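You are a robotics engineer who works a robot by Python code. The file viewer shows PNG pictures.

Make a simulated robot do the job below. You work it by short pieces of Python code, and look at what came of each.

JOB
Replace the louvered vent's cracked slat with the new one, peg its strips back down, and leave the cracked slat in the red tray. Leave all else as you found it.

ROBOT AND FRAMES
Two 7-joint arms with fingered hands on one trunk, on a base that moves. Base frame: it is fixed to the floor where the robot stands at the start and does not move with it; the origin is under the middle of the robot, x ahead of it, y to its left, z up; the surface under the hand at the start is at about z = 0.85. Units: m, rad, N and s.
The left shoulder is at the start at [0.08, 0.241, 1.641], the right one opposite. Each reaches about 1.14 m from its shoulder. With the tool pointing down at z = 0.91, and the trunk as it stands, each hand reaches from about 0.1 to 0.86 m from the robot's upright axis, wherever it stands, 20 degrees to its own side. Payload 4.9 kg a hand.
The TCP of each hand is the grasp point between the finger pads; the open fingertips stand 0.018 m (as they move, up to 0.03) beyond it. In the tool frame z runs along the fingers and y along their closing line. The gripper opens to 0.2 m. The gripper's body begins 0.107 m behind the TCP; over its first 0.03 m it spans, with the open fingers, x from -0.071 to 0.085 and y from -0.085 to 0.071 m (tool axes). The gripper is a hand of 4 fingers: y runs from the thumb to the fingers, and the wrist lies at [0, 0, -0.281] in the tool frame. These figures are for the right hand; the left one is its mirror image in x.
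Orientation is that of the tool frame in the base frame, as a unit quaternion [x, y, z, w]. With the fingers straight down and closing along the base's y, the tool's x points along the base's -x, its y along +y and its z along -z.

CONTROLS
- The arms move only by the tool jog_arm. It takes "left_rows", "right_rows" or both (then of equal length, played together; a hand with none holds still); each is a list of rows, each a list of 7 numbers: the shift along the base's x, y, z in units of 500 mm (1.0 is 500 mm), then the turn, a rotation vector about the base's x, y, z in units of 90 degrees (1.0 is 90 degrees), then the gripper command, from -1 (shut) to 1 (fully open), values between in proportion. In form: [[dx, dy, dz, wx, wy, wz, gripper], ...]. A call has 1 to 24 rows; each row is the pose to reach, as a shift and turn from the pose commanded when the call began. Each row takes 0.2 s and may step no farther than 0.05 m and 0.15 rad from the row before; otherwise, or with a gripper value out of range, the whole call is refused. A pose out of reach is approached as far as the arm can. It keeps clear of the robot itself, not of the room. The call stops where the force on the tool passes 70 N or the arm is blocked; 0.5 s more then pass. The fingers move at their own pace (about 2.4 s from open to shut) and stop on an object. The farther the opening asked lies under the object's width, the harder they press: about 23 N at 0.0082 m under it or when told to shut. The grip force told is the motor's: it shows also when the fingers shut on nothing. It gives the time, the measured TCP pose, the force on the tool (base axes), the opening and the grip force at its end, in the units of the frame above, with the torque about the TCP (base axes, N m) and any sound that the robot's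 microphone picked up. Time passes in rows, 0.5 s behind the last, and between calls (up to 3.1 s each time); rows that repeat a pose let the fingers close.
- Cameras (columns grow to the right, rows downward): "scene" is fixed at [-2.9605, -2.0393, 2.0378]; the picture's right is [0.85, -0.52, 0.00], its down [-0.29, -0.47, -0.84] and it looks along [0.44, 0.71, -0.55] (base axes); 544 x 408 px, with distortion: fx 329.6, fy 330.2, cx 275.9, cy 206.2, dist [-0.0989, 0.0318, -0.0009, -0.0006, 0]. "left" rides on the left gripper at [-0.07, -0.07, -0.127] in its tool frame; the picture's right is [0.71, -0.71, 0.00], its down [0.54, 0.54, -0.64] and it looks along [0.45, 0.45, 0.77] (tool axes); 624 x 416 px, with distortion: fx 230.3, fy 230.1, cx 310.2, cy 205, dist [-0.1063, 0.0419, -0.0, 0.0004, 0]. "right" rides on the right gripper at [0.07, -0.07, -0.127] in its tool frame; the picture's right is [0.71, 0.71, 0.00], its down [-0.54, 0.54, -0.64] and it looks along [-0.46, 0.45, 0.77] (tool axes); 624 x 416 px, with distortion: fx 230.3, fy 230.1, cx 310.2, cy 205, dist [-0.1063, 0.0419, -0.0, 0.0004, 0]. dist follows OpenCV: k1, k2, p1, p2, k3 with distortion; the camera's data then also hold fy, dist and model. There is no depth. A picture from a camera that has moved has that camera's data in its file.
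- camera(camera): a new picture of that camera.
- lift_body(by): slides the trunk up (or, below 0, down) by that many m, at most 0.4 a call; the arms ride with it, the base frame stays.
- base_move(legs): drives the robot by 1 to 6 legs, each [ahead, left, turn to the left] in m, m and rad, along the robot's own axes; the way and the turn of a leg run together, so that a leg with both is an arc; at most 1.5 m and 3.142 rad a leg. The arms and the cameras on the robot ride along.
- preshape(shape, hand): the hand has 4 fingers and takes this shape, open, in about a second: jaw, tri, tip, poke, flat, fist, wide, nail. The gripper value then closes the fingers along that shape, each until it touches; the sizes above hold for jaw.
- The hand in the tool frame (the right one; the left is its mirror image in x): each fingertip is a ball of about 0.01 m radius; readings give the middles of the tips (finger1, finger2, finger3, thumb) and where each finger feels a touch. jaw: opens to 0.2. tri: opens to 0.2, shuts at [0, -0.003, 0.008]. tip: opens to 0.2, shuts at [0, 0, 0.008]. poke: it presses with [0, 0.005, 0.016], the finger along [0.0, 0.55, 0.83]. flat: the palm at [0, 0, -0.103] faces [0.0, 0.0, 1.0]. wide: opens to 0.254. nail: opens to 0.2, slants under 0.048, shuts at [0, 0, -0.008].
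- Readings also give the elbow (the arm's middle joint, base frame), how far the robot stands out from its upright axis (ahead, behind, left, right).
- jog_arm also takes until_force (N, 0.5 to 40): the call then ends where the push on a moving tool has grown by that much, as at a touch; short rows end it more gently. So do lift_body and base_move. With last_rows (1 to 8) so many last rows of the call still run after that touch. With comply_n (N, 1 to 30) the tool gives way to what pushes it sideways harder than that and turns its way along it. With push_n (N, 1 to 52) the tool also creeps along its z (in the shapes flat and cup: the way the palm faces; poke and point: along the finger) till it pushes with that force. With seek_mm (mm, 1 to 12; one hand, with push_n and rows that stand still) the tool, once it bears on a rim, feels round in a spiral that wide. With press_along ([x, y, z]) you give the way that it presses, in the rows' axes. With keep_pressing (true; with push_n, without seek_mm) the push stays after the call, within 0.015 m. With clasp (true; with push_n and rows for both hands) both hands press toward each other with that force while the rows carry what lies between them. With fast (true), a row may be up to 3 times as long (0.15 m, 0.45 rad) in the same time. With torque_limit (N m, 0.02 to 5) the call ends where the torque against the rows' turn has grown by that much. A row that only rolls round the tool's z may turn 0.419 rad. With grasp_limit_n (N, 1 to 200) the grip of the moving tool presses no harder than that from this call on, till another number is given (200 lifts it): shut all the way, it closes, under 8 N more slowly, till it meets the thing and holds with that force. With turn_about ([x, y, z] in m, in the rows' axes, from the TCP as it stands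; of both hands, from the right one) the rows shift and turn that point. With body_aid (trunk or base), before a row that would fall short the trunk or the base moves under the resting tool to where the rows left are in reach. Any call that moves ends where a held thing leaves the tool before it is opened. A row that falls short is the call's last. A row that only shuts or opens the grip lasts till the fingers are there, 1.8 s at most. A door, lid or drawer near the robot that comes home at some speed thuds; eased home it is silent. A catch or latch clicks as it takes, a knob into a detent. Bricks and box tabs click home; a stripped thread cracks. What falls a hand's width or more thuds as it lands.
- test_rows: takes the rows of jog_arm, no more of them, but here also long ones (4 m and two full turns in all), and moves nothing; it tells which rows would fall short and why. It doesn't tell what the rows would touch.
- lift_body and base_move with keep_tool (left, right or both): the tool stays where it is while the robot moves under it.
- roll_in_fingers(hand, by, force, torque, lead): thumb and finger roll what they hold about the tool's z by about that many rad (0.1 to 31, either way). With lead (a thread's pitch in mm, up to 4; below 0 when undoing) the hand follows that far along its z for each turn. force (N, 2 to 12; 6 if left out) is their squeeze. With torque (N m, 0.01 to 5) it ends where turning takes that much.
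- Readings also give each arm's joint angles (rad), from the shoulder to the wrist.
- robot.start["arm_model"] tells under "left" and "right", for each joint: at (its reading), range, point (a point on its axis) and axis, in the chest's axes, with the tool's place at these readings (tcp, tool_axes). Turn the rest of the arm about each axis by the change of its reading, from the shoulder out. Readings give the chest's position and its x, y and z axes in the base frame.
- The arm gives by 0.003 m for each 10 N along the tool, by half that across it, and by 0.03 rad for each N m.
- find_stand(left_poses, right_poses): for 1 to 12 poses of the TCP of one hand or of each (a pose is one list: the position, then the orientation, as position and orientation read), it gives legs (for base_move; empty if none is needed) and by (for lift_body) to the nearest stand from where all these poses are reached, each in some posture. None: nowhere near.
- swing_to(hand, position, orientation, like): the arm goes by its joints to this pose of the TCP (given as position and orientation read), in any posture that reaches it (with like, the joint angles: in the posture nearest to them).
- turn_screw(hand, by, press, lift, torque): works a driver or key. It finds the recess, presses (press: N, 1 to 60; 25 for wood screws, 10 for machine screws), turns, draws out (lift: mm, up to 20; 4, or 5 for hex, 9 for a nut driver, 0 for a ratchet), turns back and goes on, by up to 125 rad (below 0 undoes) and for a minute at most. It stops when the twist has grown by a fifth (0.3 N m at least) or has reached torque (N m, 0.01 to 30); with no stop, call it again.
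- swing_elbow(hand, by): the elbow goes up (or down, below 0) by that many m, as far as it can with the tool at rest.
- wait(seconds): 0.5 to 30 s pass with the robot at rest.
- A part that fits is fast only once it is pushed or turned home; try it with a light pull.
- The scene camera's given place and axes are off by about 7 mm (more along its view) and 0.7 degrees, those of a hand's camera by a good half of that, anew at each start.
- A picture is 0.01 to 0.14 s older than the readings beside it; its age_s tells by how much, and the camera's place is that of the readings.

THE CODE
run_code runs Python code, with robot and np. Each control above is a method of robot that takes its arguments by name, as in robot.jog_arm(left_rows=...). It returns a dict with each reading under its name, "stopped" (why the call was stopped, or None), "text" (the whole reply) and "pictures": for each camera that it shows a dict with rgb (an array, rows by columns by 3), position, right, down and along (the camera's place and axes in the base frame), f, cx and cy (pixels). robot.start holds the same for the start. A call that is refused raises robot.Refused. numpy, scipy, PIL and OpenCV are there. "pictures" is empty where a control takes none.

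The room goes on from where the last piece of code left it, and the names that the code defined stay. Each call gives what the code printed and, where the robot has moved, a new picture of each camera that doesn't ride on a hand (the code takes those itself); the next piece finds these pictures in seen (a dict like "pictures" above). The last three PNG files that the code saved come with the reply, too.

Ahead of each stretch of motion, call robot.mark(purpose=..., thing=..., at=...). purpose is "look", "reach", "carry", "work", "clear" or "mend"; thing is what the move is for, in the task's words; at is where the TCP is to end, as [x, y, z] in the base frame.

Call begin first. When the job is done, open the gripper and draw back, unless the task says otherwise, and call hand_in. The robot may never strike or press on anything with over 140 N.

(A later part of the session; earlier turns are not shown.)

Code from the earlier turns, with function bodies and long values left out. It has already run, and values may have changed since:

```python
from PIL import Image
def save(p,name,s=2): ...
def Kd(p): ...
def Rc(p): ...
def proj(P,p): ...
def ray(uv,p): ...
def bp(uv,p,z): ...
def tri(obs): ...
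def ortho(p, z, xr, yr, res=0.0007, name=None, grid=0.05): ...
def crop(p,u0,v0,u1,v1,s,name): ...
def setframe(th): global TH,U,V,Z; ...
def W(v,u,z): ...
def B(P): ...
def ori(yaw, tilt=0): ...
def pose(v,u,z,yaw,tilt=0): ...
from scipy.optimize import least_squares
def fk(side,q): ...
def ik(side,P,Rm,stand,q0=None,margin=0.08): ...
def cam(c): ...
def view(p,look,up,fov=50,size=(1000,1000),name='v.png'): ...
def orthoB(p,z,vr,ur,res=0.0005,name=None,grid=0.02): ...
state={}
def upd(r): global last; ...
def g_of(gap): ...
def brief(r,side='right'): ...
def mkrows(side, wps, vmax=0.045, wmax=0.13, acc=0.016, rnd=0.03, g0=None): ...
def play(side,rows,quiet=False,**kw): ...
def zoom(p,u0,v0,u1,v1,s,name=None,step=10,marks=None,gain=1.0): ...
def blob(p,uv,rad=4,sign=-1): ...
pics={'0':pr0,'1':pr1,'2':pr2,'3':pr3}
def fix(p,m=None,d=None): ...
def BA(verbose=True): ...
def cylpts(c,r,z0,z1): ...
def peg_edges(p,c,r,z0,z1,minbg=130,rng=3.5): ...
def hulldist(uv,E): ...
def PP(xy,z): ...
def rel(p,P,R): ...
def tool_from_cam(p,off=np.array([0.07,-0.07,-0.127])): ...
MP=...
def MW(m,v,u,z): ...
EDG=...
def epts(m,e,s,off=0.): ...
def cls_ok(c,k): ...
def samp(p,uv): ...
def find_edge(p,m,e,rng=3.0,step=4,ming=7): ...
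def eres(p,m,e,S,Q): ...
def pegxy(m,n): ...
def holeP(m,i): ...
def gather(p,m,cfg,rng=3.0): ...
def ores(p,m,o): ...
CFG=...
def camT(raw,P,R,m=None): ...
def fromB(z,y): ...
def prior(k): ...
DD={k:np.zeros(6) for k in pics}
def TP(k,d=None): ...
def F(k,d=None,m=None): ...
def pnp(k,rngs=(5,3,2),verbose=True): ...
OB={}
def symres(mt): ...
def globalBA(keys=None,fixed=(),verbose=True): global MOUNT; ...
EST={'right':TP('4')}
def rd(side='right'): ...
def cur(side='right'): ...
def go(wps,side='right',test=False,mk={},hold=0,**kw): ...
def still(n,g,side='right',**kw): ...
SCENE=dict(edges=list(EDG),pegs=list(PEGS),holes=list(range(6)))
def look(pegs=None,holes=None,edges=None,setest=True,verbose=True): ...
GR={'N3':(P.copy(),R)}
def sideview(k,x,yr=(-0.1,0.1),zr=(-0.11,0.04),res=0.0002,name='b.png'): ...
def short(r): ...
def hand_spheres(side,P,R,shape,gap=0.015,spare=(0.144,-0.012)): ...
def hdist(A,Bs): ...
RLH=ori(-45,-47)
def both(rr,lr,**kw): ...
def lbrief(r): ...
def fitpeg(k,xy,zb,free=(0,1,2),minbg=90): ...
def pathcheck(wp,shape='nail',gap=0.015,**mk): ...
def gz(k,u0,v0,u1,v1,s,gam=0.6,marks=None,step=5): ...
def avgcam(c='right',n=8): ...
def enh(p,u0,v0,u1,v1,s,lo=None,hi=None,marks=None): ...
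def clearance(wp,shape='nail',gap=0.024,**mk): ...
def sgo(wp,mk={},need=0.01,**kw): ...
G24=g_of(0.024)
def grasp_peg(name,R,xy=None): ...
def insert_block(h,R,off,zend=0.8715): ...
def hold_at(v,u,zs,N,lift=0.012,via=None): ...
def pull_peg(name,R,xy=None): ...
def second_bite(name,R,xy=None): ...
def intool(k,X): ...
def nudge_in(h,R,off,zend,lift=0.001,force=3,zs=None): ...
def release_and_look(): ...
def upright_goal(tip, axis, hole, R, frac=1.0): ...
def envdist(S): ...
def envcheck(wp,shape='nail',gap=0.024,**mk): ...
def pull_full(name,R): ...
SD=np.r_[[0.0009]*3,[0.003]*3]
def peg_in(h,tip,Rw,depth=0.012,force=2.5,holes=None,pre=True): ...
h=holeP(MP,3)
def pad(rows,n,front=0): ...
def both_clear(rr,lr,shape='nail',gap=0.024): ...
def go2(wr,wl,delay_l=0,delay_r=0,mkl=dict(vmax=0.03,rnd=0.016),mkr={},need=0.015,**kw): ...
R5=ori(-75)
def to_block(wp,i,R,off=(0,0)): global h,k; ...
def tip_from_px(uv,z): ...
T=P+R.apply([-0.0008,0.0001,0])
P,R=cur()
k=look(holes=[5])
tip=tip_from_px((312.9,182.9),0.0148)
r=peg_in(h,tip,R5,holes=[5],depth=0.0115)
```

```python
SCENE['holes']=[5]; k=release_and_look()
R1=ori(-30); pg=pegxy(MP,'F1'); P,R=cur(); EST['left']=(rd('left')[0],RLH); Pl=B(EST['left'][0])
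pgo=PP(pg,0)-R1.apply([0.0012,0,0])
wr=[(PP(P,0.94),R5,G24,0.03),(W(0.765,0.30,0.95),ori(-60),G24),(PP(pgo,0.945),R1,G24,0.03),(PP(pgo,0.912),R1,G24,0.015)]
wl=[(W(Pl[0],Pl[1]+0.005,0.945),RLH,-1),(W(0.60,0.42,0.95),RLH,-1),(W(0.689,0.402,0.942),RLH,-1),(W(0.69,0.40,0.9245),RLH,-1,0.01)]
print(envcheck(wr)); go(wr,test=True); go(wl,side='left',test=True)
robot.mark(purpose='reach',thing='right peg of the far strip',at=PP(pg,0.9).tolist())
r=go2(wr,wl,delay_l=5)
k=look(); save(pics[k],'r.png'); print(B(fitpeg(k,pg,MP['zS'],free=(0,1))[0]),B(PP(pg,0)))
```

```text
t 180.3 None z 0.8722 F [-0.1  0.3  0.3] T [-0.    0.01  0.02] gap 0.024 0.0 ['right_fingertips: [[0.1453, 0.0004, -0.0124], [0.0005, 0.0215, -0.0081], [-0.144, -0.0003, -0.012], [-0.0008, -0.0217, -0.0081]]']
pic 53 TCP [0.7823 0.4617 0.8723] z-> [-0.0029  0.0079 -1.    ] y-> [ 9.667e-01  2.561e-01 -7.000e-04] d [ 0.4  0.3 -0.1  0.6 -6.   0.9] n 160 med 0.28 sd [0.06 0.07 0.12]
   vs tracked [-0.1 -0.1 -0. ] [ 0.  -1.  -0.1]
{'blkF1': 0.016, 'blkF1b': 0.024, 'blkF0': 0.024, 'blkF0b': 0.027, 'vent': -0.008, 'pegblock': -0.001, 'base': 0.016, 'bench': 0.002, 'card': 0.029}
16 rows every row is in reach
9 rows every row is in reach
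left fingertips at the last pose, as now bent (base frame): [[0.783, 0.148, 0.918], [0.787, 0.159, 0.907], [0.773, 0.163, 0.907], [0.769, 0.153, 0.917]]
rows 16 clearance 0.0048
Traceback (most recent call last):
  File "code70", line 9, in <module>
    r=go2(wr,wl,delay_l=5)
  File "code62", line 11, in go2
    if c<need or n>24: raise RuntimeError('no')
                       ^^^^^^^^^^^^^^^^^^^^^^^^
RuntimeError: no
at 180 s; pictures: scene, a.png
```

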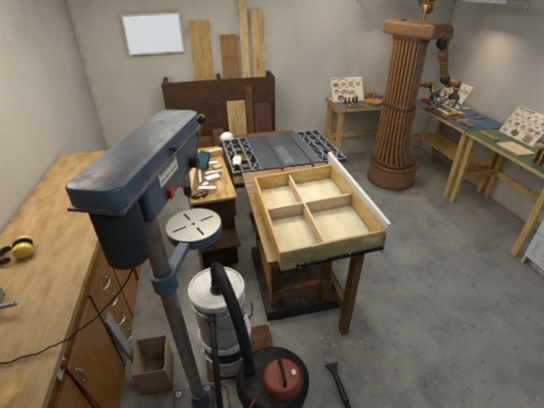

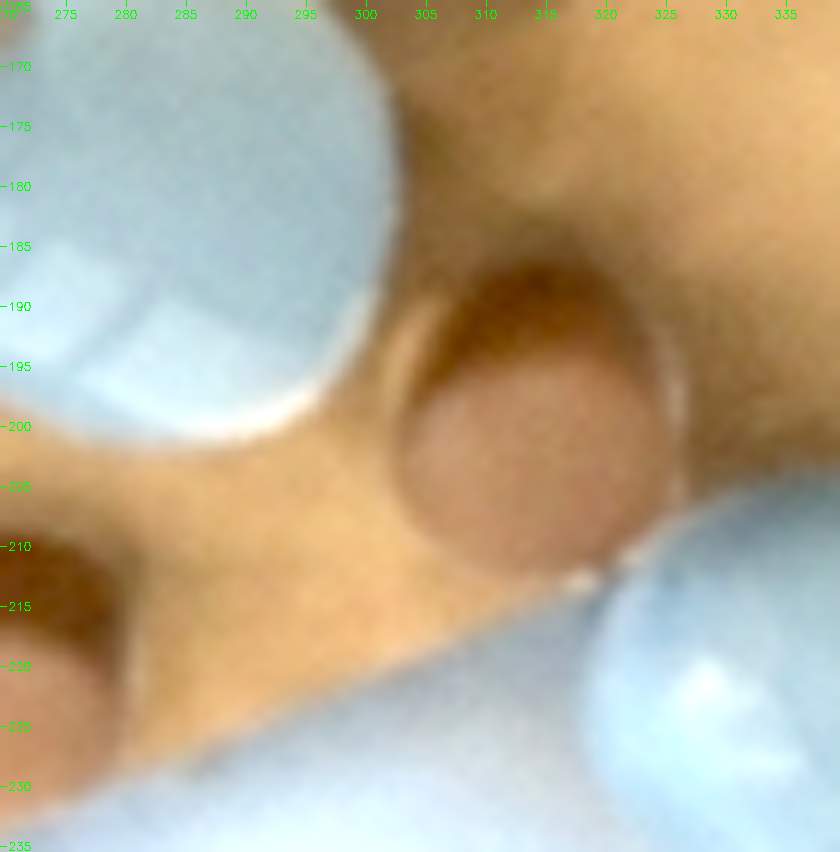

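```python
wr=[(PP(P,0.94),R5,G24,0.03),(W(0.77,0.28,0.95),ori(-62),G24),(PP(pgo,0.945),R1,G24,0.03),(PP(pgo,0.912),R1,G24,0.015)]
r=go2(wr,wl,delay_l=9,need=0.02)
k=look(); save(pics[k],'r.png'); print(B(fitpeg(k,pg,MP['zS'],free=(0,1))[0]),B(PP(pg,0)))
```

```text
rows 19 clearance 0.0336
t 184.6 None z 0.9114 F [ 0.4 -0.3 -0.7] T [-0.    0.01  0.  ] gap 0.0245 0.1 ['right_fingertips: [[0.1443, 0.0, -0.0101], [0.0005, 0.0215, -0.0081], [-0.1459, 0.0, -0.0131], [-0.0008, -0.0217, -0.0081]]']
L None [0.6893 0.401  0.9192] F [-0.9  0.5  7.8] T [0.05 0.02 0.01] 0.0004 ['left_fingertips: [[-0.0111, -0.0008, 0.0089], [-0.0015, 0.0094, 0.0085], [0.009, -0.0008, 0.0082], [-0.0003, -0.012, 0.0087]]', 'left_touch: [-, [0.0023, 0.0121, 0.0117], [0.012, 0.0011, 0.0122], -]']
pic 54 TCP [0.6897 0.2465 0.9141] z-> [-0.0075 -0.0099 -0.9999] y-> [ 0.506   0.8625 -0.0123] d [-1.1  0.3  2.1 -1.   9.  -5.7] n 135 med 0.24 sd [0.23 0.14 0.31]
   vs tracked [-0.9 -2.7  2.1] [-9.9  7.4 -7. ]
[0.6893485 0.25026   0.9011442] [0.6895263  0.24974543 0.        ]
at 185 s; pictures: scene, r.png
```

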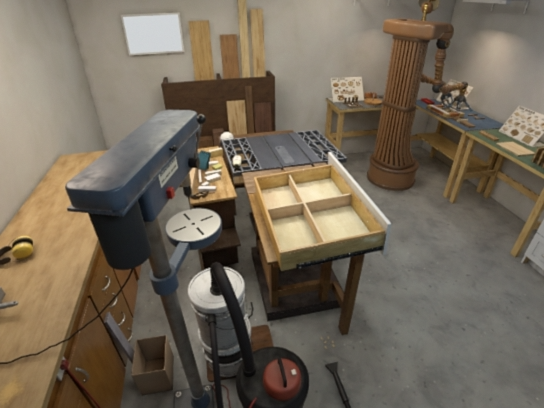

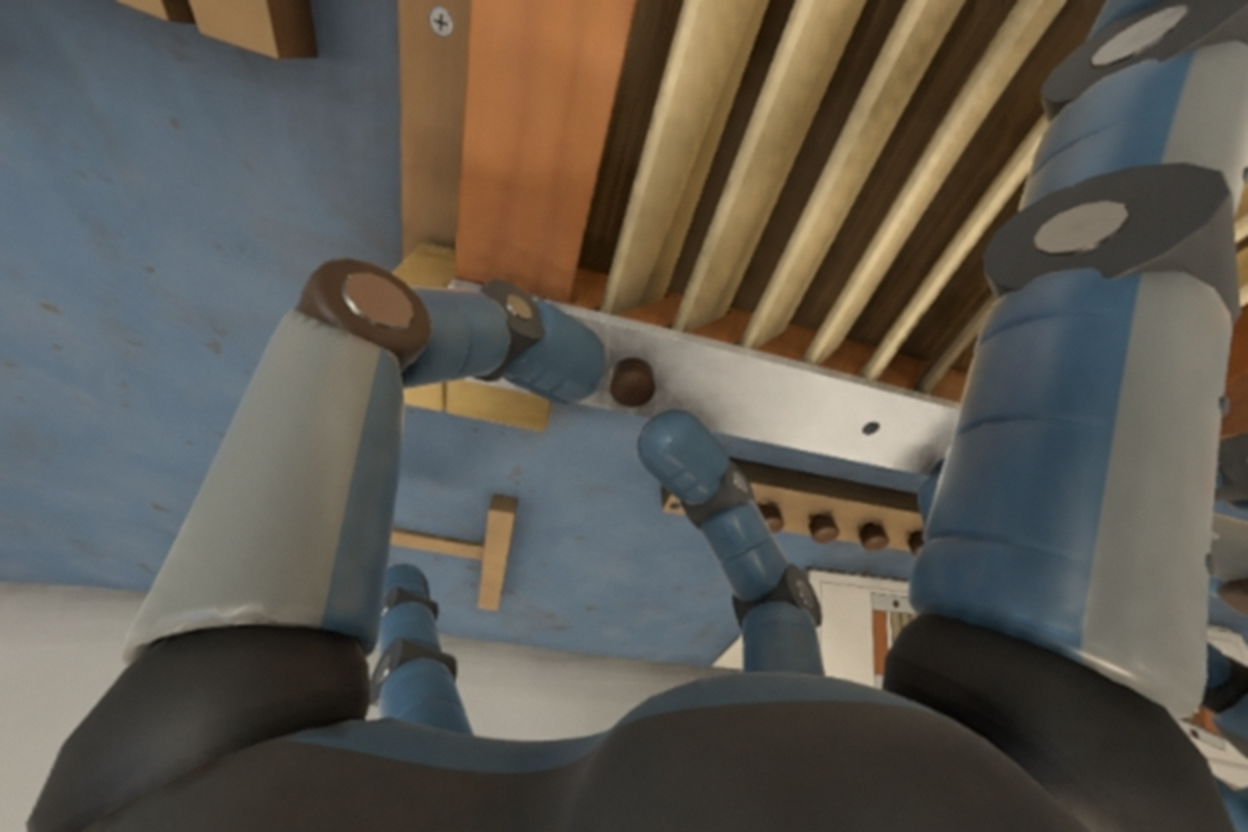

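```python
dsave=DD[k].copy(); DD[k]=dsave*0.4
x,n=fitpeg(k,pg,MP['zS'],free=(0,1)); P,R=TP(k); print(B(x),B(P),n)
EST['right']=(P+(PP(pg,0)-PP(x,0)),R); print(B(EST['right'][0])); DD[k]=dsave
robot.mark(purpose='work',thing='frame of the louvered vent',at=W(0.69,0.40,0.92).tolist())
r=still(2,-1,side='left',quiet=True,push_n=18,press_along=[0,0,-1],keep_pressing=True); lbrief(r)
EST['right']=(EST['right'][0]+R1.apply([0.001,0,0]),EST['right'][1])
k,r=pull_full('F1',R1)
```

```text
[0.68918793 0.25002619 0.9011442 ] [0.6903825  0.24649308 0.91290819] 27
[0.69072086 0.24621232 0.91290819]
L None [0.6898 0.4009 0.9187] F [-1.9  1.3 12.7] T [0.01 0.04 0.  ] 0.0003 ['left_fingertips: [[-0.0111, -0.0008, 0.0089], [-0.0025, 0.0075, 0.007], [0.009, -0.0026, 0.0072], [-0.0003, -0.012, 0.0087]]', 'left_touch: [-, [0.0013, 0.0125, 0.0121], [0.0124, 0.001, 0.0127], -]']
t 187.3 None z 0.9005 F [-0.5 -0.5  7.5] T [-0.01  0.04  0.  ] gap 0.0142 23.4 ['right_fingertips: [[0.1417, 0.0003, -0.0099], [-0.0002, 0.0146, -0.0089], [-0.1454, 0.0008, -0.0131], [0.0005, -0.0174, -0.0088]]', 'right_touch: [-, [0.0003, 0.0095, -0.0037], -, [0.0003, -0.0132, -0.0031]]']
t 188.4 None z 0.9071 F [ 0.3 -1.1 -1.8] T [-0.04 -0.04  0.02] gap 0.0105 22.5 ['right_fingertips: [[0.1236, -0.0001, 0.003], [-0.0002, 0.0131, -0.0094], [-0.1184, 0.0001, 0.0047], [0.0, -0.014, -0.0089]]', 'right_touch: [-, [0.0, 0.0073, -0.001], -, [0.0, -0.0082, 0.0003]]']
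t 189.9 None z 0.9074 F [-0.1 -0.  -0.1] T [ 0.   -0.01  0.02] gap 0.0235 0.0 ['right_fingertips: [[0.1465, -0.0002, -0.0126], [0.0002, 0.021, -0.0084], [-0.1446, 0.0002, -0.0126], [-0.0004, -0.0213, -0.0079]]']
t 190.8 None z 0.9005 F [-0.9 -0.3  4.3] T [-0.05  0.02  0.02] gap 0.0235 0.2 ['right_fingertips: [[0.1465, -0.0002, -0.0126], [0.0002, 0.021, -0.0084], [-0.1457, 0.0004, -0.0133], [0.0003, -0.0213, -0.0087]]', 'right_touch: [-, [0.0006, 0.021, 0.0006], -, [0.0004, -0.0213, 0.0013]]']
t 191.7 None z 0.9007 F [-0.3 -0.3  4.7] T [-0.05 -0.01 -0.01] gap 0.0122 23.5 ['right_fingertips: [[0.1458, -0.0003, -0.0121], [0.0001, 0.0134, -0.0085], [-0.1455, 0.0, -0.0119], [0.0006, -0.017, -0.0073]]', 'right_touch: [-, [-0.0001, 0.007, -0.0065], -, [-0.0002, -0.012, -0.0064]]']
t 193.2 None z 0.9129 F [0.8 0.1 0.1] T [0.03 0.   0.  ] gap 0.0111 23.0 ['right_fingertips: [[0.1211, 0.0012, 0.0038], [0.0001, 0.0134, -0.0095], [-0.1204, -0.0001, 0.0046], [-0.0001, -0.015, -0.0091]]', 'right_touch: [-, [0.0002, 0.0082, -0.0082], -, [0.0, -0.0082, -0.0092]]', 'heard: pop']
L None [0.6902 0.4009 0.9203] F [-3.  -1.4 16.9] T [-0.04  0.06 -0.02] 0.0 ['left_fingertips: [[-0.0109, -0.0006, 0.0083], [-0.0002, 0.0105, 0.0077], [0.0089, 0.0009, 0.0079], [-0.0003, -0.012, 0.0087]]', 'left_touch: [-, [0.0054, 0.0142, 0.0118], [0.0138, 0.0052, 0.0128], -]']
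pic 55 TCP [0.6897 0.2501 0.914 ] z-> [ 1.3e-03 -8.0e-04 -1.0e+00] y-> [ 4.968e-01  8.679e-01 -1.000e-04] d [-0.4 -0.6  0.9 -1.4  3.3 -2.8] n 125 med 0.26 sd [0.23 0.15 0.32]
   vs tracked [0.2 0.3 2. ] [-0.8 -1.3  3.7]
at 193 s; pictures: scene, a.png
```

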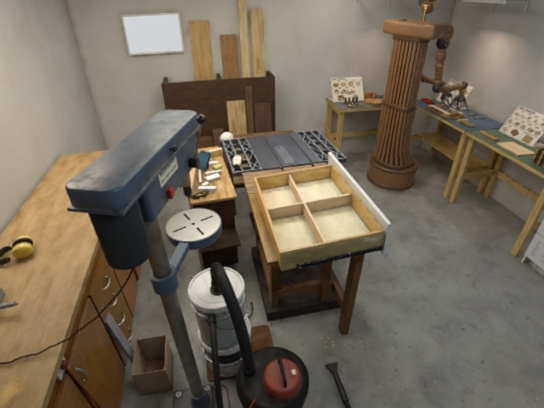

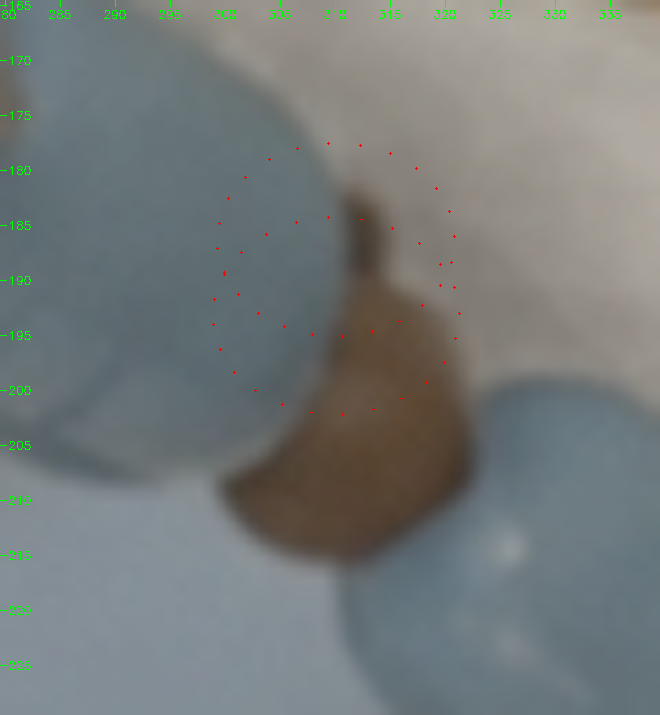

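```python
R6=ori(-52); h=holeP(MP,5); P,R=cur(); EST['left']=(rd('left')[0],RLH); Pl=B(EST['left'][0])
PARK=W(0.545,0.66,0.975)
wl=[(W(Pl[0],Pl[1]+0.01,0.95),RLH,-1),(W(0.60,0.56,0.97),RLH,-1),(PARK,RLH,-1)]
o=R6.apply([0.0003,0.0003,0])
wr=[(PP(P,0.95),R1,-1,0.02),(W(0.74,0.33,0.96),R6,-1),(W(0.765,0.45,0.955),R6,-1),(h-o+Z*0.06,R6,-1,0.025),(h-o+Z*0.029,R6,-1,0.012)]
e=envcheck(wr,gap=0.012); print(e); go(wr,test=True); go(wl,side='left',test=True)
for yaw in (-45,-52,-58):
    for gp in (0.012,0.024): print(yaw,gp,{n:round(float(x),3) for n,x in envdist(hand_spheres('right',h+Z*0.003,ori(yaw),'nail',gp)).items()})
```

```text
{'blkF1': 0.015, 'blkF1b': 0.033, 'blkF0': 0.025, 'blkF0b': 0.032, 'vent': -0.006, 'pegblock': 0.025, 'base': 0.034, 'bench': 0.029, 'card': 0.021}
14 rows every row is in reach
10 rows every row is in reach
left fingertips at the last pose, as now bent (base frame): [[0.728, 0.441, 0.969], [0.731, 0.451, 0.958], [0.718, 0.455, 0.959], [0.713, 0.446, 0.969]]
-45 0.012 {'blkF1': 0.01, 'blkF1b': 0.021, 'blkF0': 0.217, 'blkF0b': 0.252, 'vent': 0.021, 'pegblock': -0.001, 'base': 0.022, 'bench': 0.003, 'card': 0.001}
-45 0.024 {'blkF1': 0.009, 'blkF1b': 0.021, 'blkF0': 0.215, 'blkF0b': 0.252, 'vent': 0.019, 'pegblock': -0.001, 'base': 0.02, 'bench': 0.003, 'card': 0.001}
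-52 0.012 {'blkF1': 0.003, 'blkF1b': 0.028, 'blkF0': 0.204, 'blkF0b': 0.235, 'vent': 0.016, 'pegblock': -0.001, 'base': 0.02, 'bench': 0.003, 'card': 0.013}
-52 0.024 {'blkF1': 0.003, 'blkF1b': 0.028, 'blkF0': 0.204, 'blkF0b': 0.235, 'vent': 0.014, 'pegblock': -0.001, 'base': 0.018, 'bench': 0.003, 'card': 0.013}
-58 0.012 {'blkF1': -0.001, 'blkF1b': 0.031, 'blkF0': 0.189, 'blkF0b': 0.221, 'vent': 0.013, 'pegblock': -0.001, 'base': 0.019, 'bench': 0.003, 'card': 0.023}
-58 0.024 {'blkF1': -0.003, 'blkF1b': 0.031, 'blkF0': 0.189, 'blkF0b': 0.221, 'vent': 0.011, 'pegblock': -0.001, 'base': 0.017, 'bench': 0.003, 'card': 0.023}
at 193 s; pictures: scene
```

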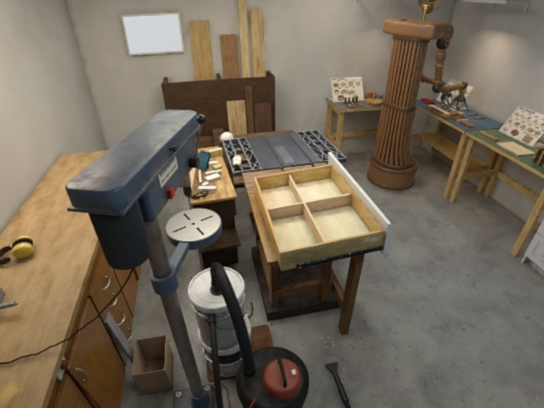

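```python
R6=ori(-50); o=R6.apply([0.0003,0.0003,0])
wr=[(PP(P,0.95),R1,-1,0.02),(W(0.74,0.33,0.96),R6,-1),(W(0.765,0.45,0.955),R6,-1),(h-o+Z*0.06,R6,-1,0.025),(h-o+Z*0.029,R6,-1,0.012)]
robot.mark(purpose='carry',thing='peg to the peg block',at=(h+Z*0.003).tolist())
r=go2(wr,wl,delay_r=2,mkl=dict(vmax=0.045,rnd=0.03),need=0.015)
k=look(holes=[]); print(proj(h,F(k)),intool(k,h),blob(pics[k],proj(h,F(k)),5.5)); save(pics[k],'r.png')
Image.fromarray(enh(pics[k],296,165,330,220,20,marks=proj(h,F(k)))).save('b.png')
```

```text
rows 16 clearance 0.0663
t 197.5 None z 0.8953 F [-0.3 -0.5  0. ] T [ 0.    0.   -0.03] gap 0.0112 22.6 ['right_fingertips: [[0.1211, 0.0012, 0.0038], [0.0001, 0.0134, -0.0095], [-0.1204, -0.0001, 0.0046], [-0.0001, -0.015, -0.0091]]', 'right_touch: [-, [0.001, 0.0077, -0.009], -, [0.0005, -0.0082, -0.0091]]']
L None [0.5426 0.6618 0.9709] F [-0.2  0.  -0.1] T [-0.01 -0.01 -0.03] 0.0001 ['left_fingertips: [[-0.0107, -0.0008, 0.0091], [-0.0008, 0.011, 0.0094], [0.0125, 0.0007, 0.0103], [-0.0003, -0.012, 0.0087]]']
pic 56 TCP [0.7815 0.4994 0.8997] z-> [ 0.001   0.0202 -0.9998] y-> [0.7605 0.6492 0.0139] d [-1.1  0.3  3.7 17.5 -5.8  3.9] n 122 med 0.3 sd [0.14 0.09 0.38]
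   vs tracked [-0.9 -0.7  1.6] [20.2 -1.1  8.6]
[311.10452747 173.87007343] [-0.2  1.1 30.6] [310.64504671 174.6646591 ]
at 198 s; pictures: scene, r.png, b.png
```

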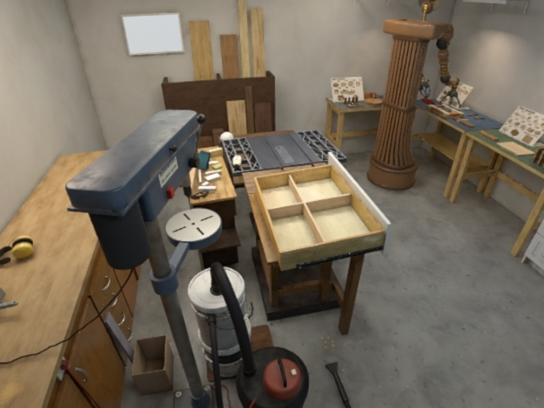

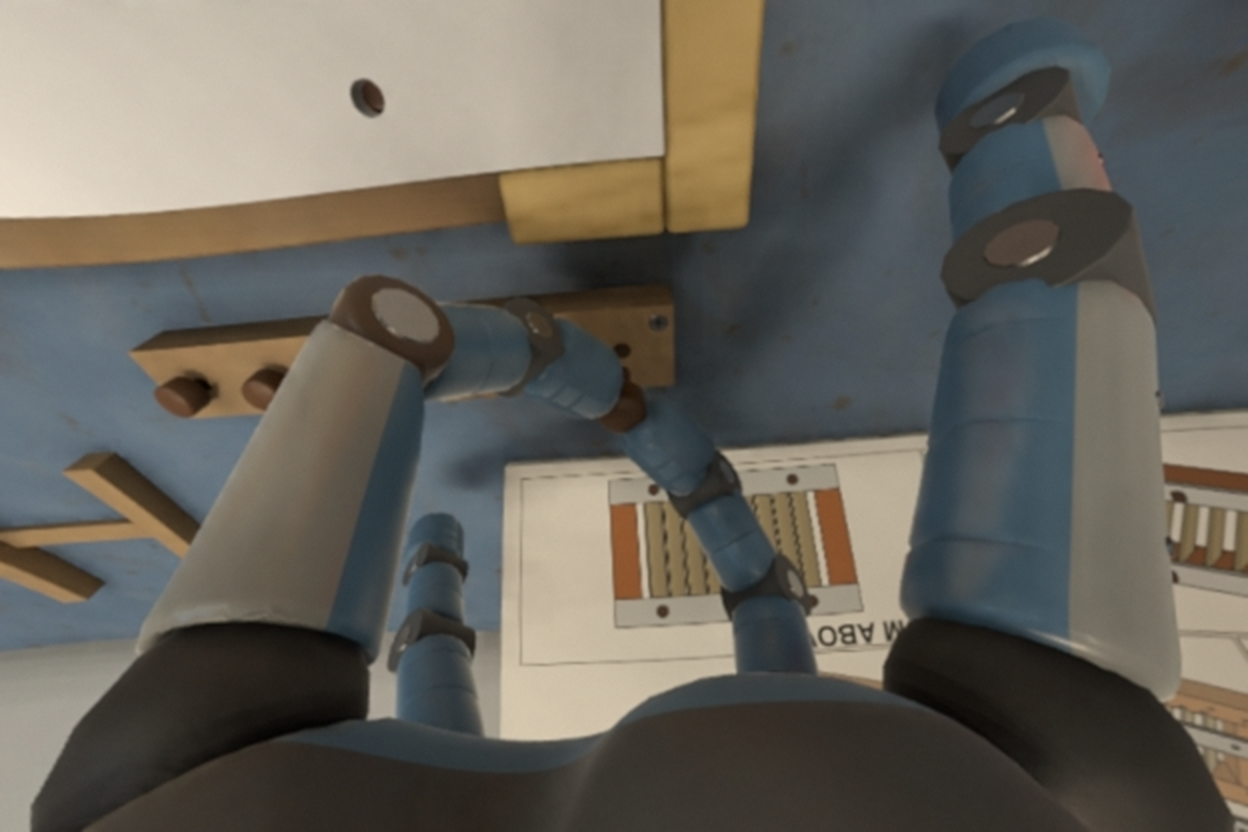

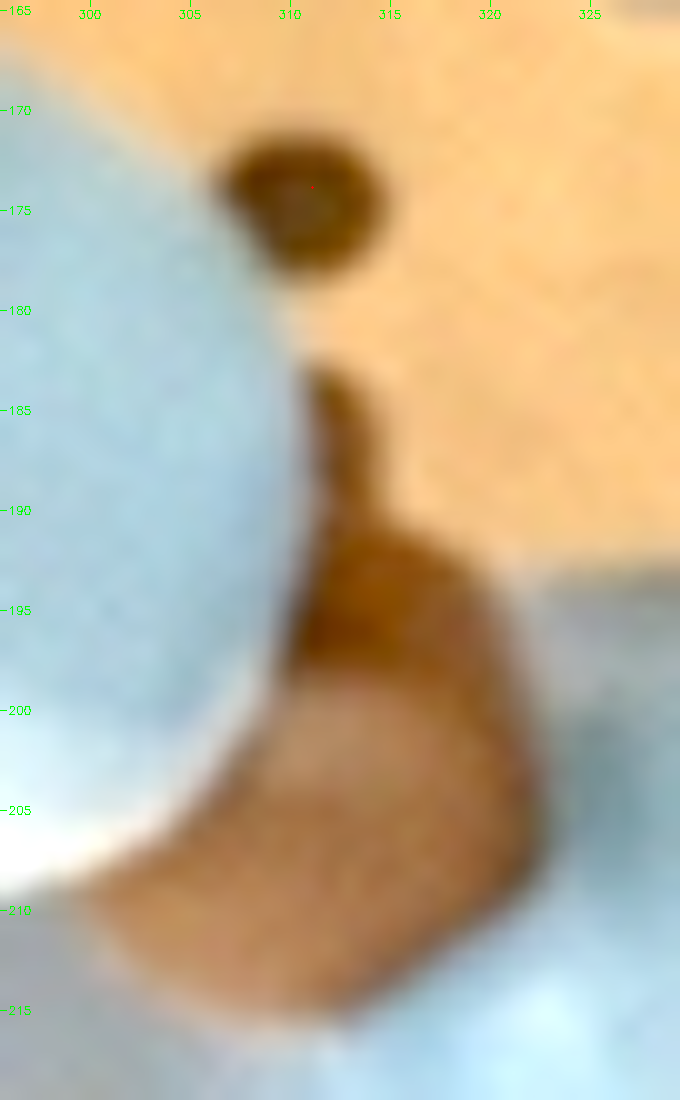

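```python
def ores2(p,m,o):
    r=[]
    for n,(S,Q) in o['e'].items():
        e=EDG[n]; dist=np.linalg.norm(epts(m,e,S)-p['position'],axis=1); sg=np.sqrt(0.3**2+(230*0.00025/dist)**2)
        x=eres(p,m,e,S,Q)/sg; r.append(np.sign(x)*1.5*np.sqrt(np.log1p((x/1.5)**2))*min(1,np.sqrt(4/len(S))))
    for n,E in o['p'].items():
        x=hulldist(proj(cylpts(pegxy(m,n),m['rP'],m['zS']+0.001,m['zT']),p),E)/0.5; r.append(np.sign(x)*1.5*np.sqrt(np.log1p((x/1.5)**2))*np.sqrt(5/len(E)))
    for i,c in o['h'].items():
        x=(proj(holeP(m,i) if isinstance(i,(int,np.integer)) else HOLE[i],p)-c)/0.2; r.append(np.sign(x)*3*np.sqrt(np.log1p((x/3)**2)))
    return np.concatenate(r) if r else np.zeros(0)
HOLE={}
def pnp(k,rngs=(5,3,2),verbose=True):
    d=DD.get(k,np.zeros(6))
    for rng in rngs:
        o=gather(F(k,d),MP,CFG[k],rng)
        for n in CFG[k].get('xholes',[]):
            uv=proj(HOLE[n],F(k,d)); rad=230*0.0035/np.linalg.norm(HOLE[n]-F(k,d)['position'])+1.5
            if 12<uv[0]<610 and 12<uv[1]<403: o['h'][n]=blob(pics[k],uv,rad=max(rad,3))
        s=least_squares(lambda x:np.r_[ores2(F(k,x),MP,o)*(0.5 if rng>4 else 1),x/SD],d,x_scale=1e-3); d=s.x
    DD[k]=d; OB[k]=o; P,R=TP(k)
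    if verbose:
        sd=np.sqrt(np.diag(np.linalg.inv(s.jac.T@s.jac)))
        print('pic',k,'TCP',B(P).round(4),'z->',B(R.apply([0,0,1])).round(4),'y->',B(R.apply([0,1,0])).round(4),'d',(d*1000).round(1),'n',len(s.fun),'sd',(sd[:3]*1000).round(2))
    return P,R
SD=np.r_[[0.0008]*3,[0.0025]*3]
STRIPE=['Ni','No','Fi','Fo','Ne1','Fe1','Ne0','Fe0']; SCENE['edges']=[n for n in EDG if n not in STRIPE]
CFG[k].update(edges=SCENE['edges'],holes=[5]); DD[k]=np.zeros(6); EST['right']=pnp(k)
print({n:(len(v[0]),round(float(eres(F(k),MP,EDG[n],*v).mean()),1)) for n,v in OB[k]['e'].items()},proj(h,F(k)),OB[k]['h'])
tip=tip_from_px((311.2,185.0),0.0148); print(tip.round(4))
r=peg_in(h,tip,R6,holes=[],depth=0.0105)
```

```text
pic 56 TCP [0.7826 0.5001 0.8967] z-> [ 0.001   0.0046 -1.    ] y-> [0.7629 0.6465 0.0038] d [ 0.1  0.6  0.7  2.7 -0.9  0.2] n 94 sd [0.15 0.11 0.27]
{'bF1u': (24, 0.2), 'bF1v': (23, 0.2), 'bF1j': (5, 0.2), 'P0': (18, -0.2), 'P1': (6, -0.1), 'Pa': (3, 0.0), 'Pb': (7, -0.5)} [310.71579582 174.81575703] {5: array([310.64315228, 174.66313575])}
[0.0001 0.0007 0.0148]
pic 57 TCP [0.7831 0.5006 0.887 ] z-> [-0.0037 -0.0048 -1.    ] y-> [ 0.7681  0.6403 -0.0059] d [-0.4 -0.2 -0.1  2.2  0.2 -1. ] n 95 sd [0.15 0.14 0.28]
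   vs tracked [ 1.1  0.6 -0.4] [-4.8  3.6 -3.2]
tip to hole [-1.1 -0.6 -3.1]
t 200.4 None z 0.8738 F [0.5 0.6 0. ] T [-0.04 -0.03  0.  ] gap 0.0111 23.2 ['right_fingertips: [[0.1211, 0.0012, 0.0038], [0.0001, 0.0134, -0.0095], [-0.1204, -0.0001, 0.0046], [-0.0001, -0.015, -0.0091]]', 'right_touch: [-, [-0.0006, 0.0072, -0.0091], -, [0.0003, -0.0086, -0.0092]]']
pic 58 TCP [0.7818 0.5011 0.8741] z-> [-0.0038 -0.0052 -1.    ] y-> [ 0.7687  0.6396 -0.0063] d [ 0.6  0.4 -0.1  2.2 -0.  -1.3] n 96 sd [0.16 0.15 0.26]
   vs tracked [-0.2  1.1  0.7] [-0.4  0.2 -1. ]
[309.70161849 193.45649691] [-0.8  0.1  5. ]
at 200 s; pictures: scene, b.png
```

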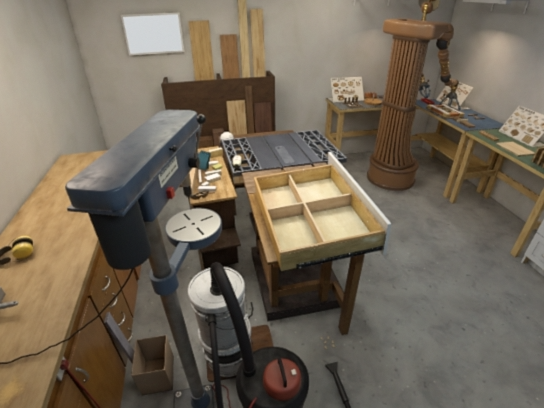

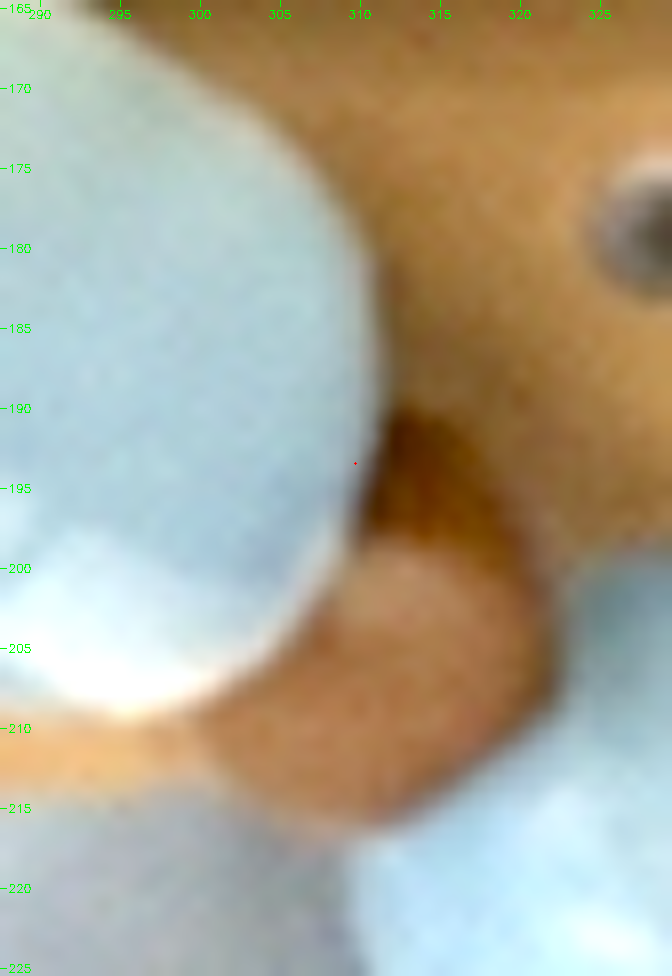

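```python
SCENE['holes']=[]; k=release_and_look()
for kk in ('16','27','0'): 
    print(kk,B(F(kk)['position']).round(3))
ims=[orthoB(F(kk),0.866,(0.80,1.0),(0.06,0.26),0.0004,None,0.02) for kk in ('16','27','0','54')]
Image.fromarray(np.vstack([np.hstack(ims[:2]),np.hstack(ims[2:])])).save('b.png')
```

```text
t 201.9 None z 0.8736 F [0.3 0.1 0.2] T [ 0.02 -0.    0.02] gap 0.0244 0.1 ['right_fingertips: [[0.1459, 0.0006, -0.014], [0.0, 0.0216, -0.0081], [-0.1428, 0.0002, -0.0116], [-0.0001, -0.0223, -0.0081]]']
pic 59 TCP [0.7814 0.5014 0.8739] z-> [-0.0039 -0.0049 -1.    ] y-> [ 0.7685  0.6399 -0.0061] d [ 0.6  0.4 -0.1  1.  -0.1 -1. ] n 95 sd [0.15 0.15 0.26]
   vs tracked [-0.4  0.2 -0.2] [0.3 0.  0.4]
16 [0.732 0.404 1.031]
27 [0.624 0.416 1.036]
0 [ 0.641 -0.012  1.135]
at 202 s; pictures: scene, a.png, b.png
```

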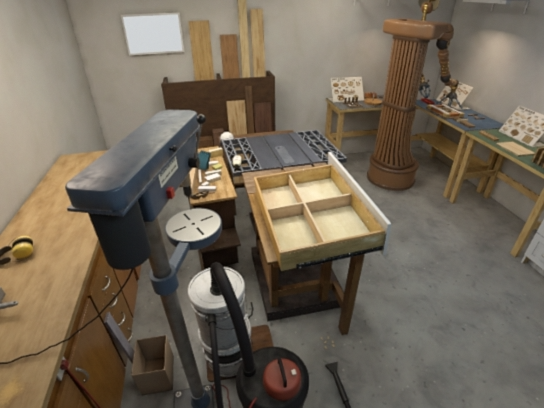

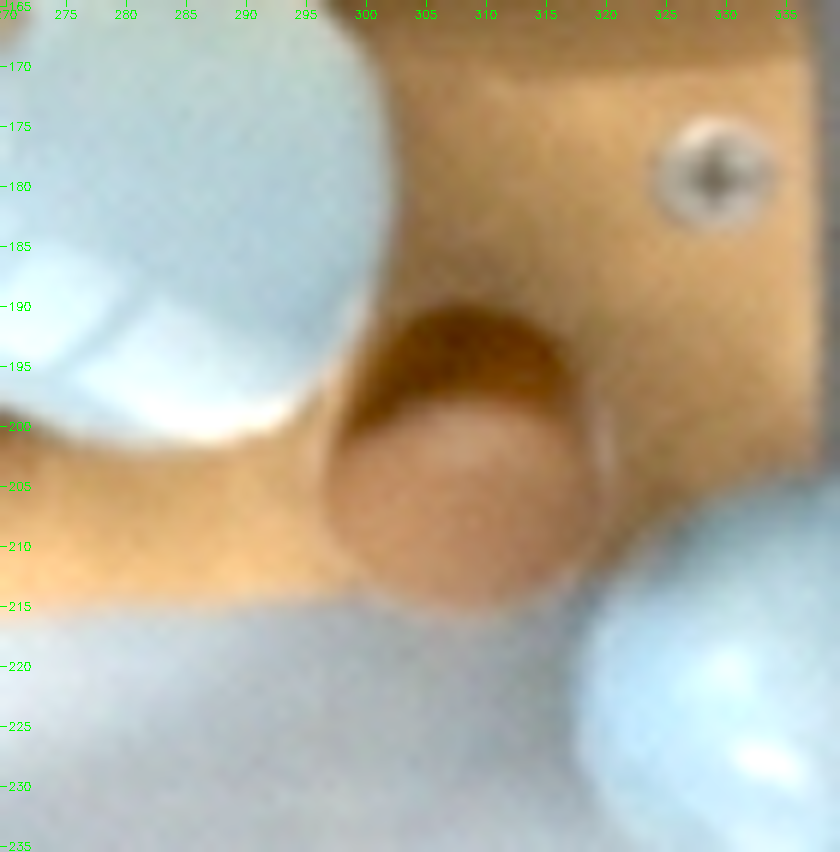

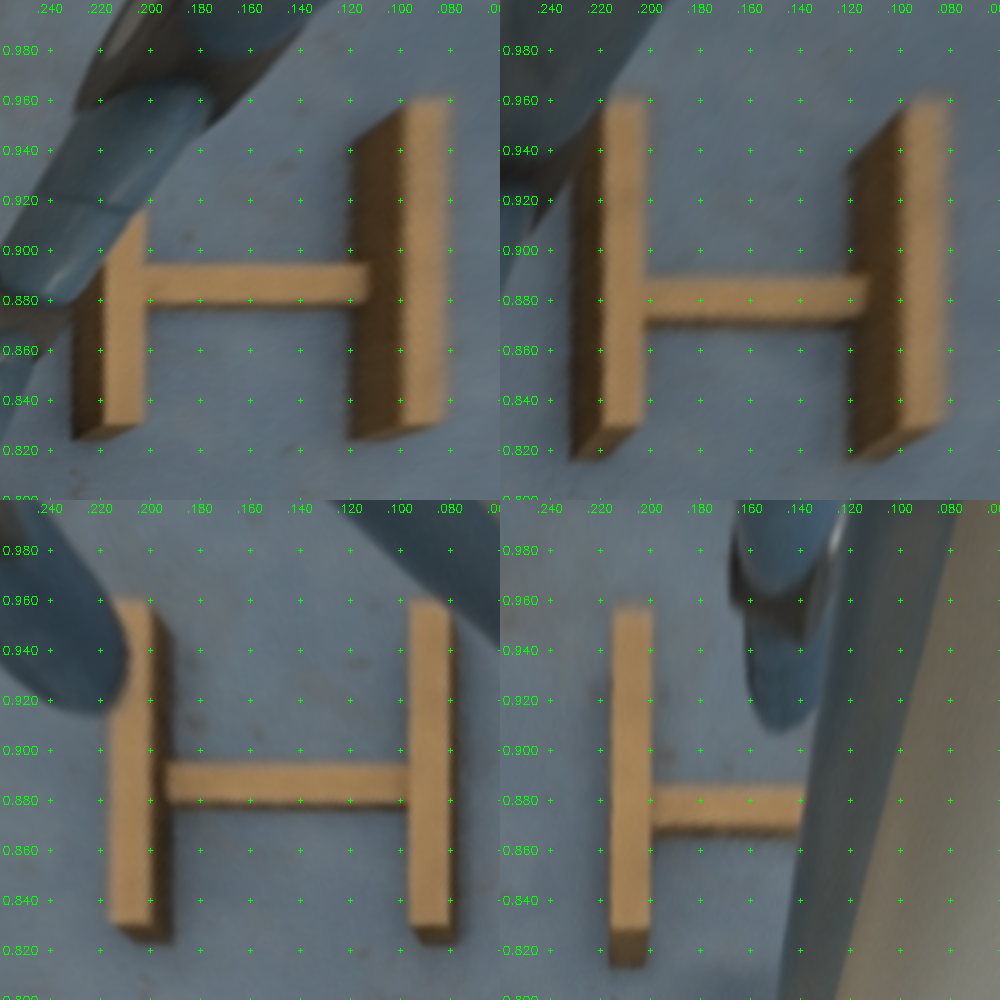

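```python
RP=ori(-90+np.degrees(MP['th']))
uS=0.351; CF=MW(MP,(MP['vFi']+MP['vFo'])/2,uS,0.); CN=MW(MP,(MP['vNi']+MP['vNo'])/2,uS,0.)
P,R=cur()
robot.mark(purpose='reach',thing='far strip',at=PP(CF,0.907).tolist())
wp=[(PP(P,0.93)+W(-0.005,0,0),R6,G24,0.025),(W(0.745,0.45,0.96),ori(-65),g_of(0.05)),(PP(CF,0.96),RP,g_of(0.10))]
e=envcheck(wp); print(e); assert e['card']>0.008
r=sgo(wp,quiet=True); short(r)
r=upd(robot.preshape(shape='tip',hand='right')); state['rightg']=1.0
G50=g_of(0.050)
rows=mkrows('right',[(PP(CF,0.930),RP,G50)],vmax=0.003); rows[:,6]=G50; print(len(rows))
r=play('right',rows); EST['right']=(PP(CF,0.930),RP)
k=look(); save(pics[k],'r.png'); orthoB(F(k),MP['zS'],(0.62,0.76),(0.15,0.55),0.0003,'b.png',0.02)
print(robot.test_rows(right_rows=mkrows('right',[(W(0.929,0.1485,0.93),RP,-1),(W(0.929,0.1485,0.878),RP,-1)]).tolist())['text'])
```

```text
{'blkF1': 0.003, 'blkF1b': 0.028, 'blkF0': 0.046, 'blkF0b': 0.062, 'vent': 0.016, 'pegblock': 0.001, 'base': 0.02, 'bench': 0.004, 'card': 0.01}
t 204.4 None z 0.9592 F [0.8 0.6 0.1] T [-0.01 -0.01 -0.01] gap 0.0904 0.1 ['right_fingertips: [[0.1459, 0.0006, -0.014], [-0.0004, 0.0545, 0.0075], [-0.1457, 0.0001, -0.0128], [-0.0001, -0.0546, 0.0072]]']
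11
t 208.0 stop None | B [0.6899 0.3503 0.9294] z-> [ 0.004 -0.005 -1.   ] y-> [ 1.    -0.003  0.004] | F [ 0.5 -0.3  0.3] T [-0.01  0.01  0.  ] | gap 0.0558 gf 0.1
    right_fingertips: [[0.1455, -0.0005, -0.0119], [0.0001, 0.0311, 0.0068], [-0.1447, -0.0001, -0.0121], [0.0005, -0.04, 0.0067]]
    right_joint angles: [-0.023, 0.115, -0.03, 1.583, -0.002, -1.695, 0.38]
    right joints allow a turn about the tool's z of: [2.618, -3.316]
    stops so far: 1, the hardest at 88 N
pic 60 TCP [0.6897 0.3499 0.9309] z-> [ 0.0013 -0.0069 -1.    ] y-> [ 1.     -0.0018  0.0013] d [-0.9  0.1  1.  -0.9  2.3 -0.9] n 124 sd [0.25 0.18 0.17]
   vs tracked [-0.1 -0.8  0.9] [-6.9 -1.3  2.2]
every row is in reach
right fingertips at the last pose, as now bent (base frame): [[0.975, -0.016, 0.889], [0.957, -0.163, 0.87], [0.881, -0.291, 0.888], [0.891, -0.141, 0.869]]
at 208 s; pictures: scene, r.png, b.png
```

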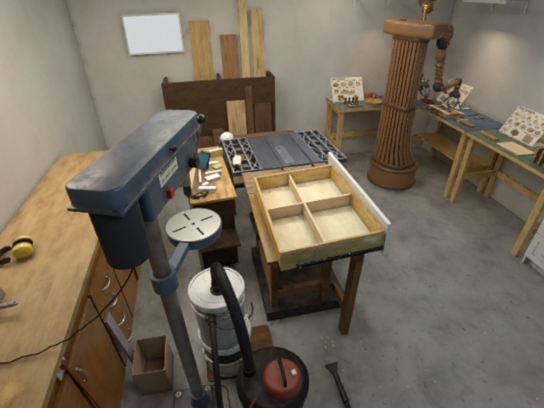

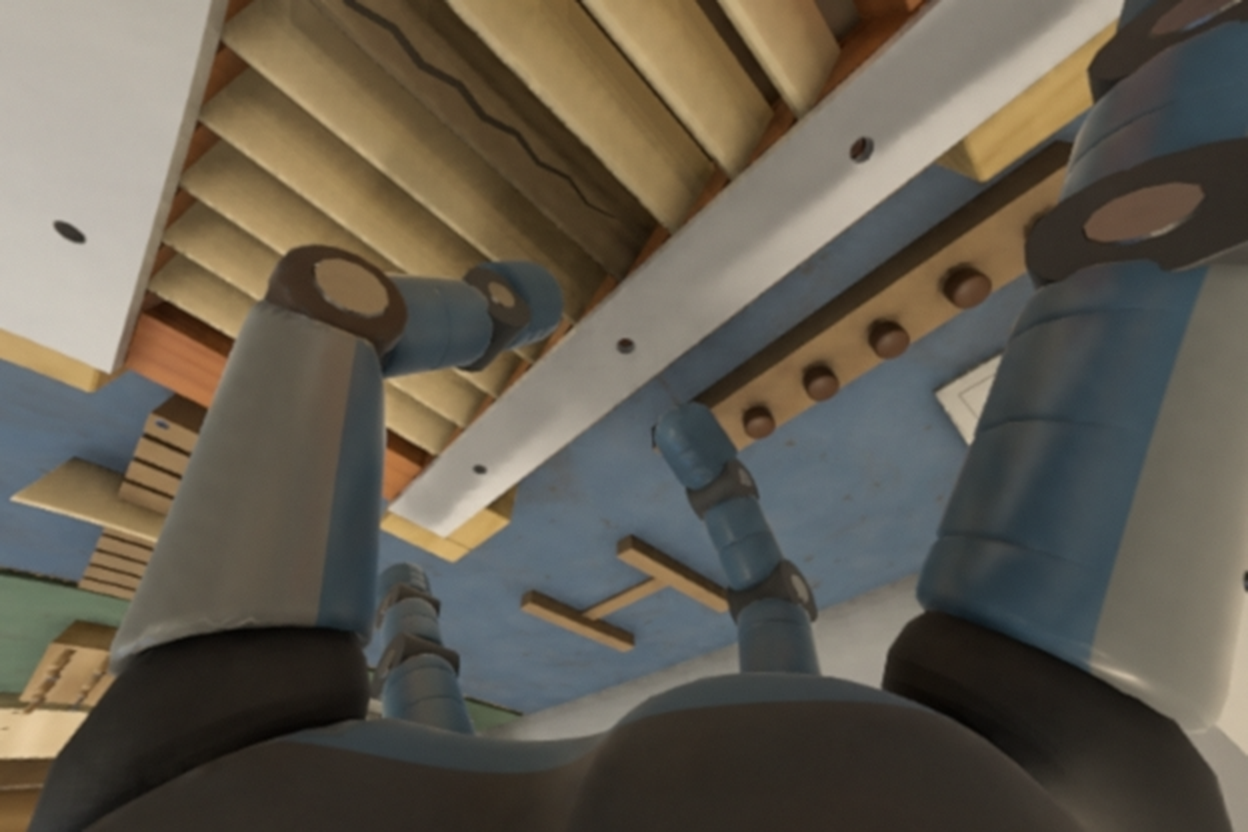

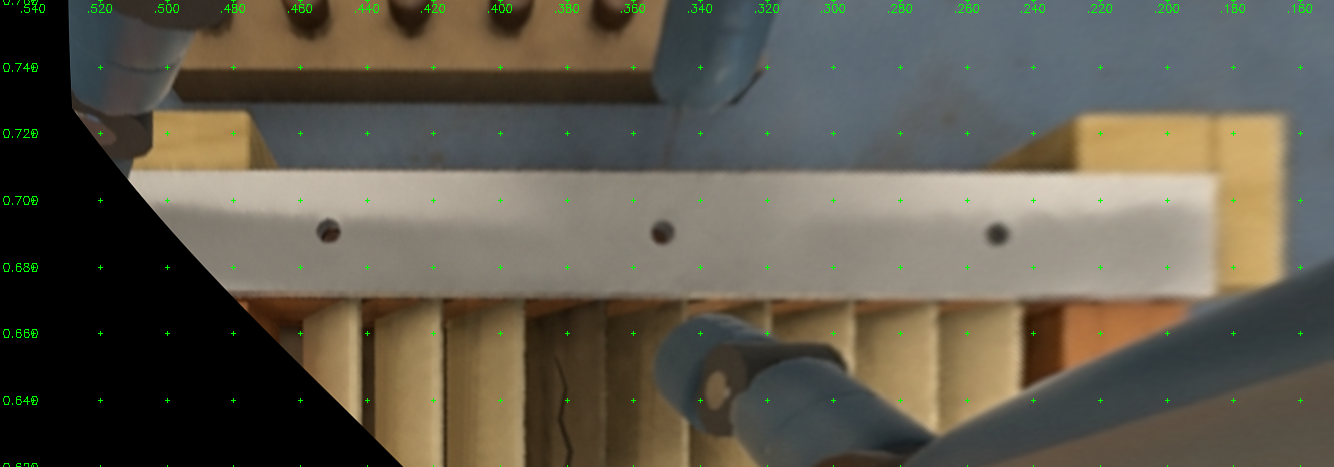

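```python
uS=0.3548; CF=MW(MP,(MP['vFi']+MP['vFo'])/2,uS,0.); CN=MW(MP,(MP['vNi']+MP['vNo'])/2,uS,0.)
r=go([(PP(CF,0.92),RP,G50,0.01),(PP(CF,0.9072),RP,G50,0.004)],until_force=6,mk=dict(rnd=0.004,acc=0.006))
k=look()
if not r['stopped']:
    robot.mark(purpose='carry',thing='far strip',at=W(0.929,0.153,0.878).tolist())
    r=still(3,-1,grasp_limit_n=9,quiet=True); short(r)
    P,R=cur(); GR['F']=(P,R)
    r=go([(P+Z*0.010,R,-1,0.004)],mk=dict(acc=0.004),quiet=True); short(r)
    k=look(); save(pics[k],'r.png')
```

```text
t 209.8 stop None | B [0.6887 0.3543 0.9054] z-> [ 0.002  0.003 -1.   ] y-> [ 1.    -0.011  0.002] | F [0.5 1.6 2.1] T [ 0.05  0.1  -0.05] | gap 0.0493 gf 0.1
    right_fingertips: [[0.1436, -0.0002, -0.011], [0.0004, 0.0339, 0.0082], [-0.1457, 0.0006, -0.014], [0.0001, -0.0337, 0.0082]]
    right_touch: [-, -, -, [-0.0064, -0.0355, 0.0192]]
    right_joint angles: [-0.026, 0.119, -0.03, 1.518, 0.005, -1.63, 0.394]
    right joints allow a turn about the tool's z of: [2.618, -3.316]
    stops so far: 1, the hardest at 88 N
pic 61 TCP [0.6892 0.3542 0.9058] z-> [ 0.0021  0.0024 -1.    ] y-> [ 0.9999 -0.0108  0.002 ] d [-0.4  0.1  0.4 -1.1 -0.2 -0.2] n 86 sd [0.28 0.17 0.14]
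   vs tracked [-0.7 -0.3 -1.4] [ 2.4 -2.1 -6.8]
t 211.7 None z 0.9057 F [-0.   2.3  2.2] T [-0.1   0.01 -0.05] gap 0.0312 9.3 ['right_fingertips: [[0.1325, -0.0001, -0.0027], [-0.0003, 0.0241, 0.0086], [-0.1317, -0.0004, -0.003], [-0.0002, -0.0247, 0.0071]]', 'right_touch: [[0.1331, -0.0002, 0.0056], [0.0002, 0.019, 0.0093], [-0.1321, -0.0001, 0.0049], [-0.0013, -0.0199, 0.0098]]']
t 212.8 None z 0.9156 F [ 0.8 -0.9  1.6] T [-0.03 -0.01  0.02] gap 0.0312 4.0 ['right_fingertips: [[0.1294, 0.0005, 0.0002], [-0.0002, 0.0181, 0.005], [-0.1179, -0.0002, 0.0051], [-0.0003, -0.0214, 0.0061]]', 'right_touch: [-, [-0.0053, 0.0149, 0.0146], -, [0.0055, -0.0212, 0.016]]']
pic 62 TCP [0.6901 0.3548 0.9159] z-> [ 0.0031  0.0022 -1.    ] y-> [ 0.9999 -0.011   0.0031] d [-0.2 -0.2  0.4 -1.2  2.5 -0.8] n 88 sd [0.25 0.32 0.14]
   vs tracked [1.  0.6 0.1] [-0.2 -1.  -0.2]
at 213 s; pictures: scene, r.png
```

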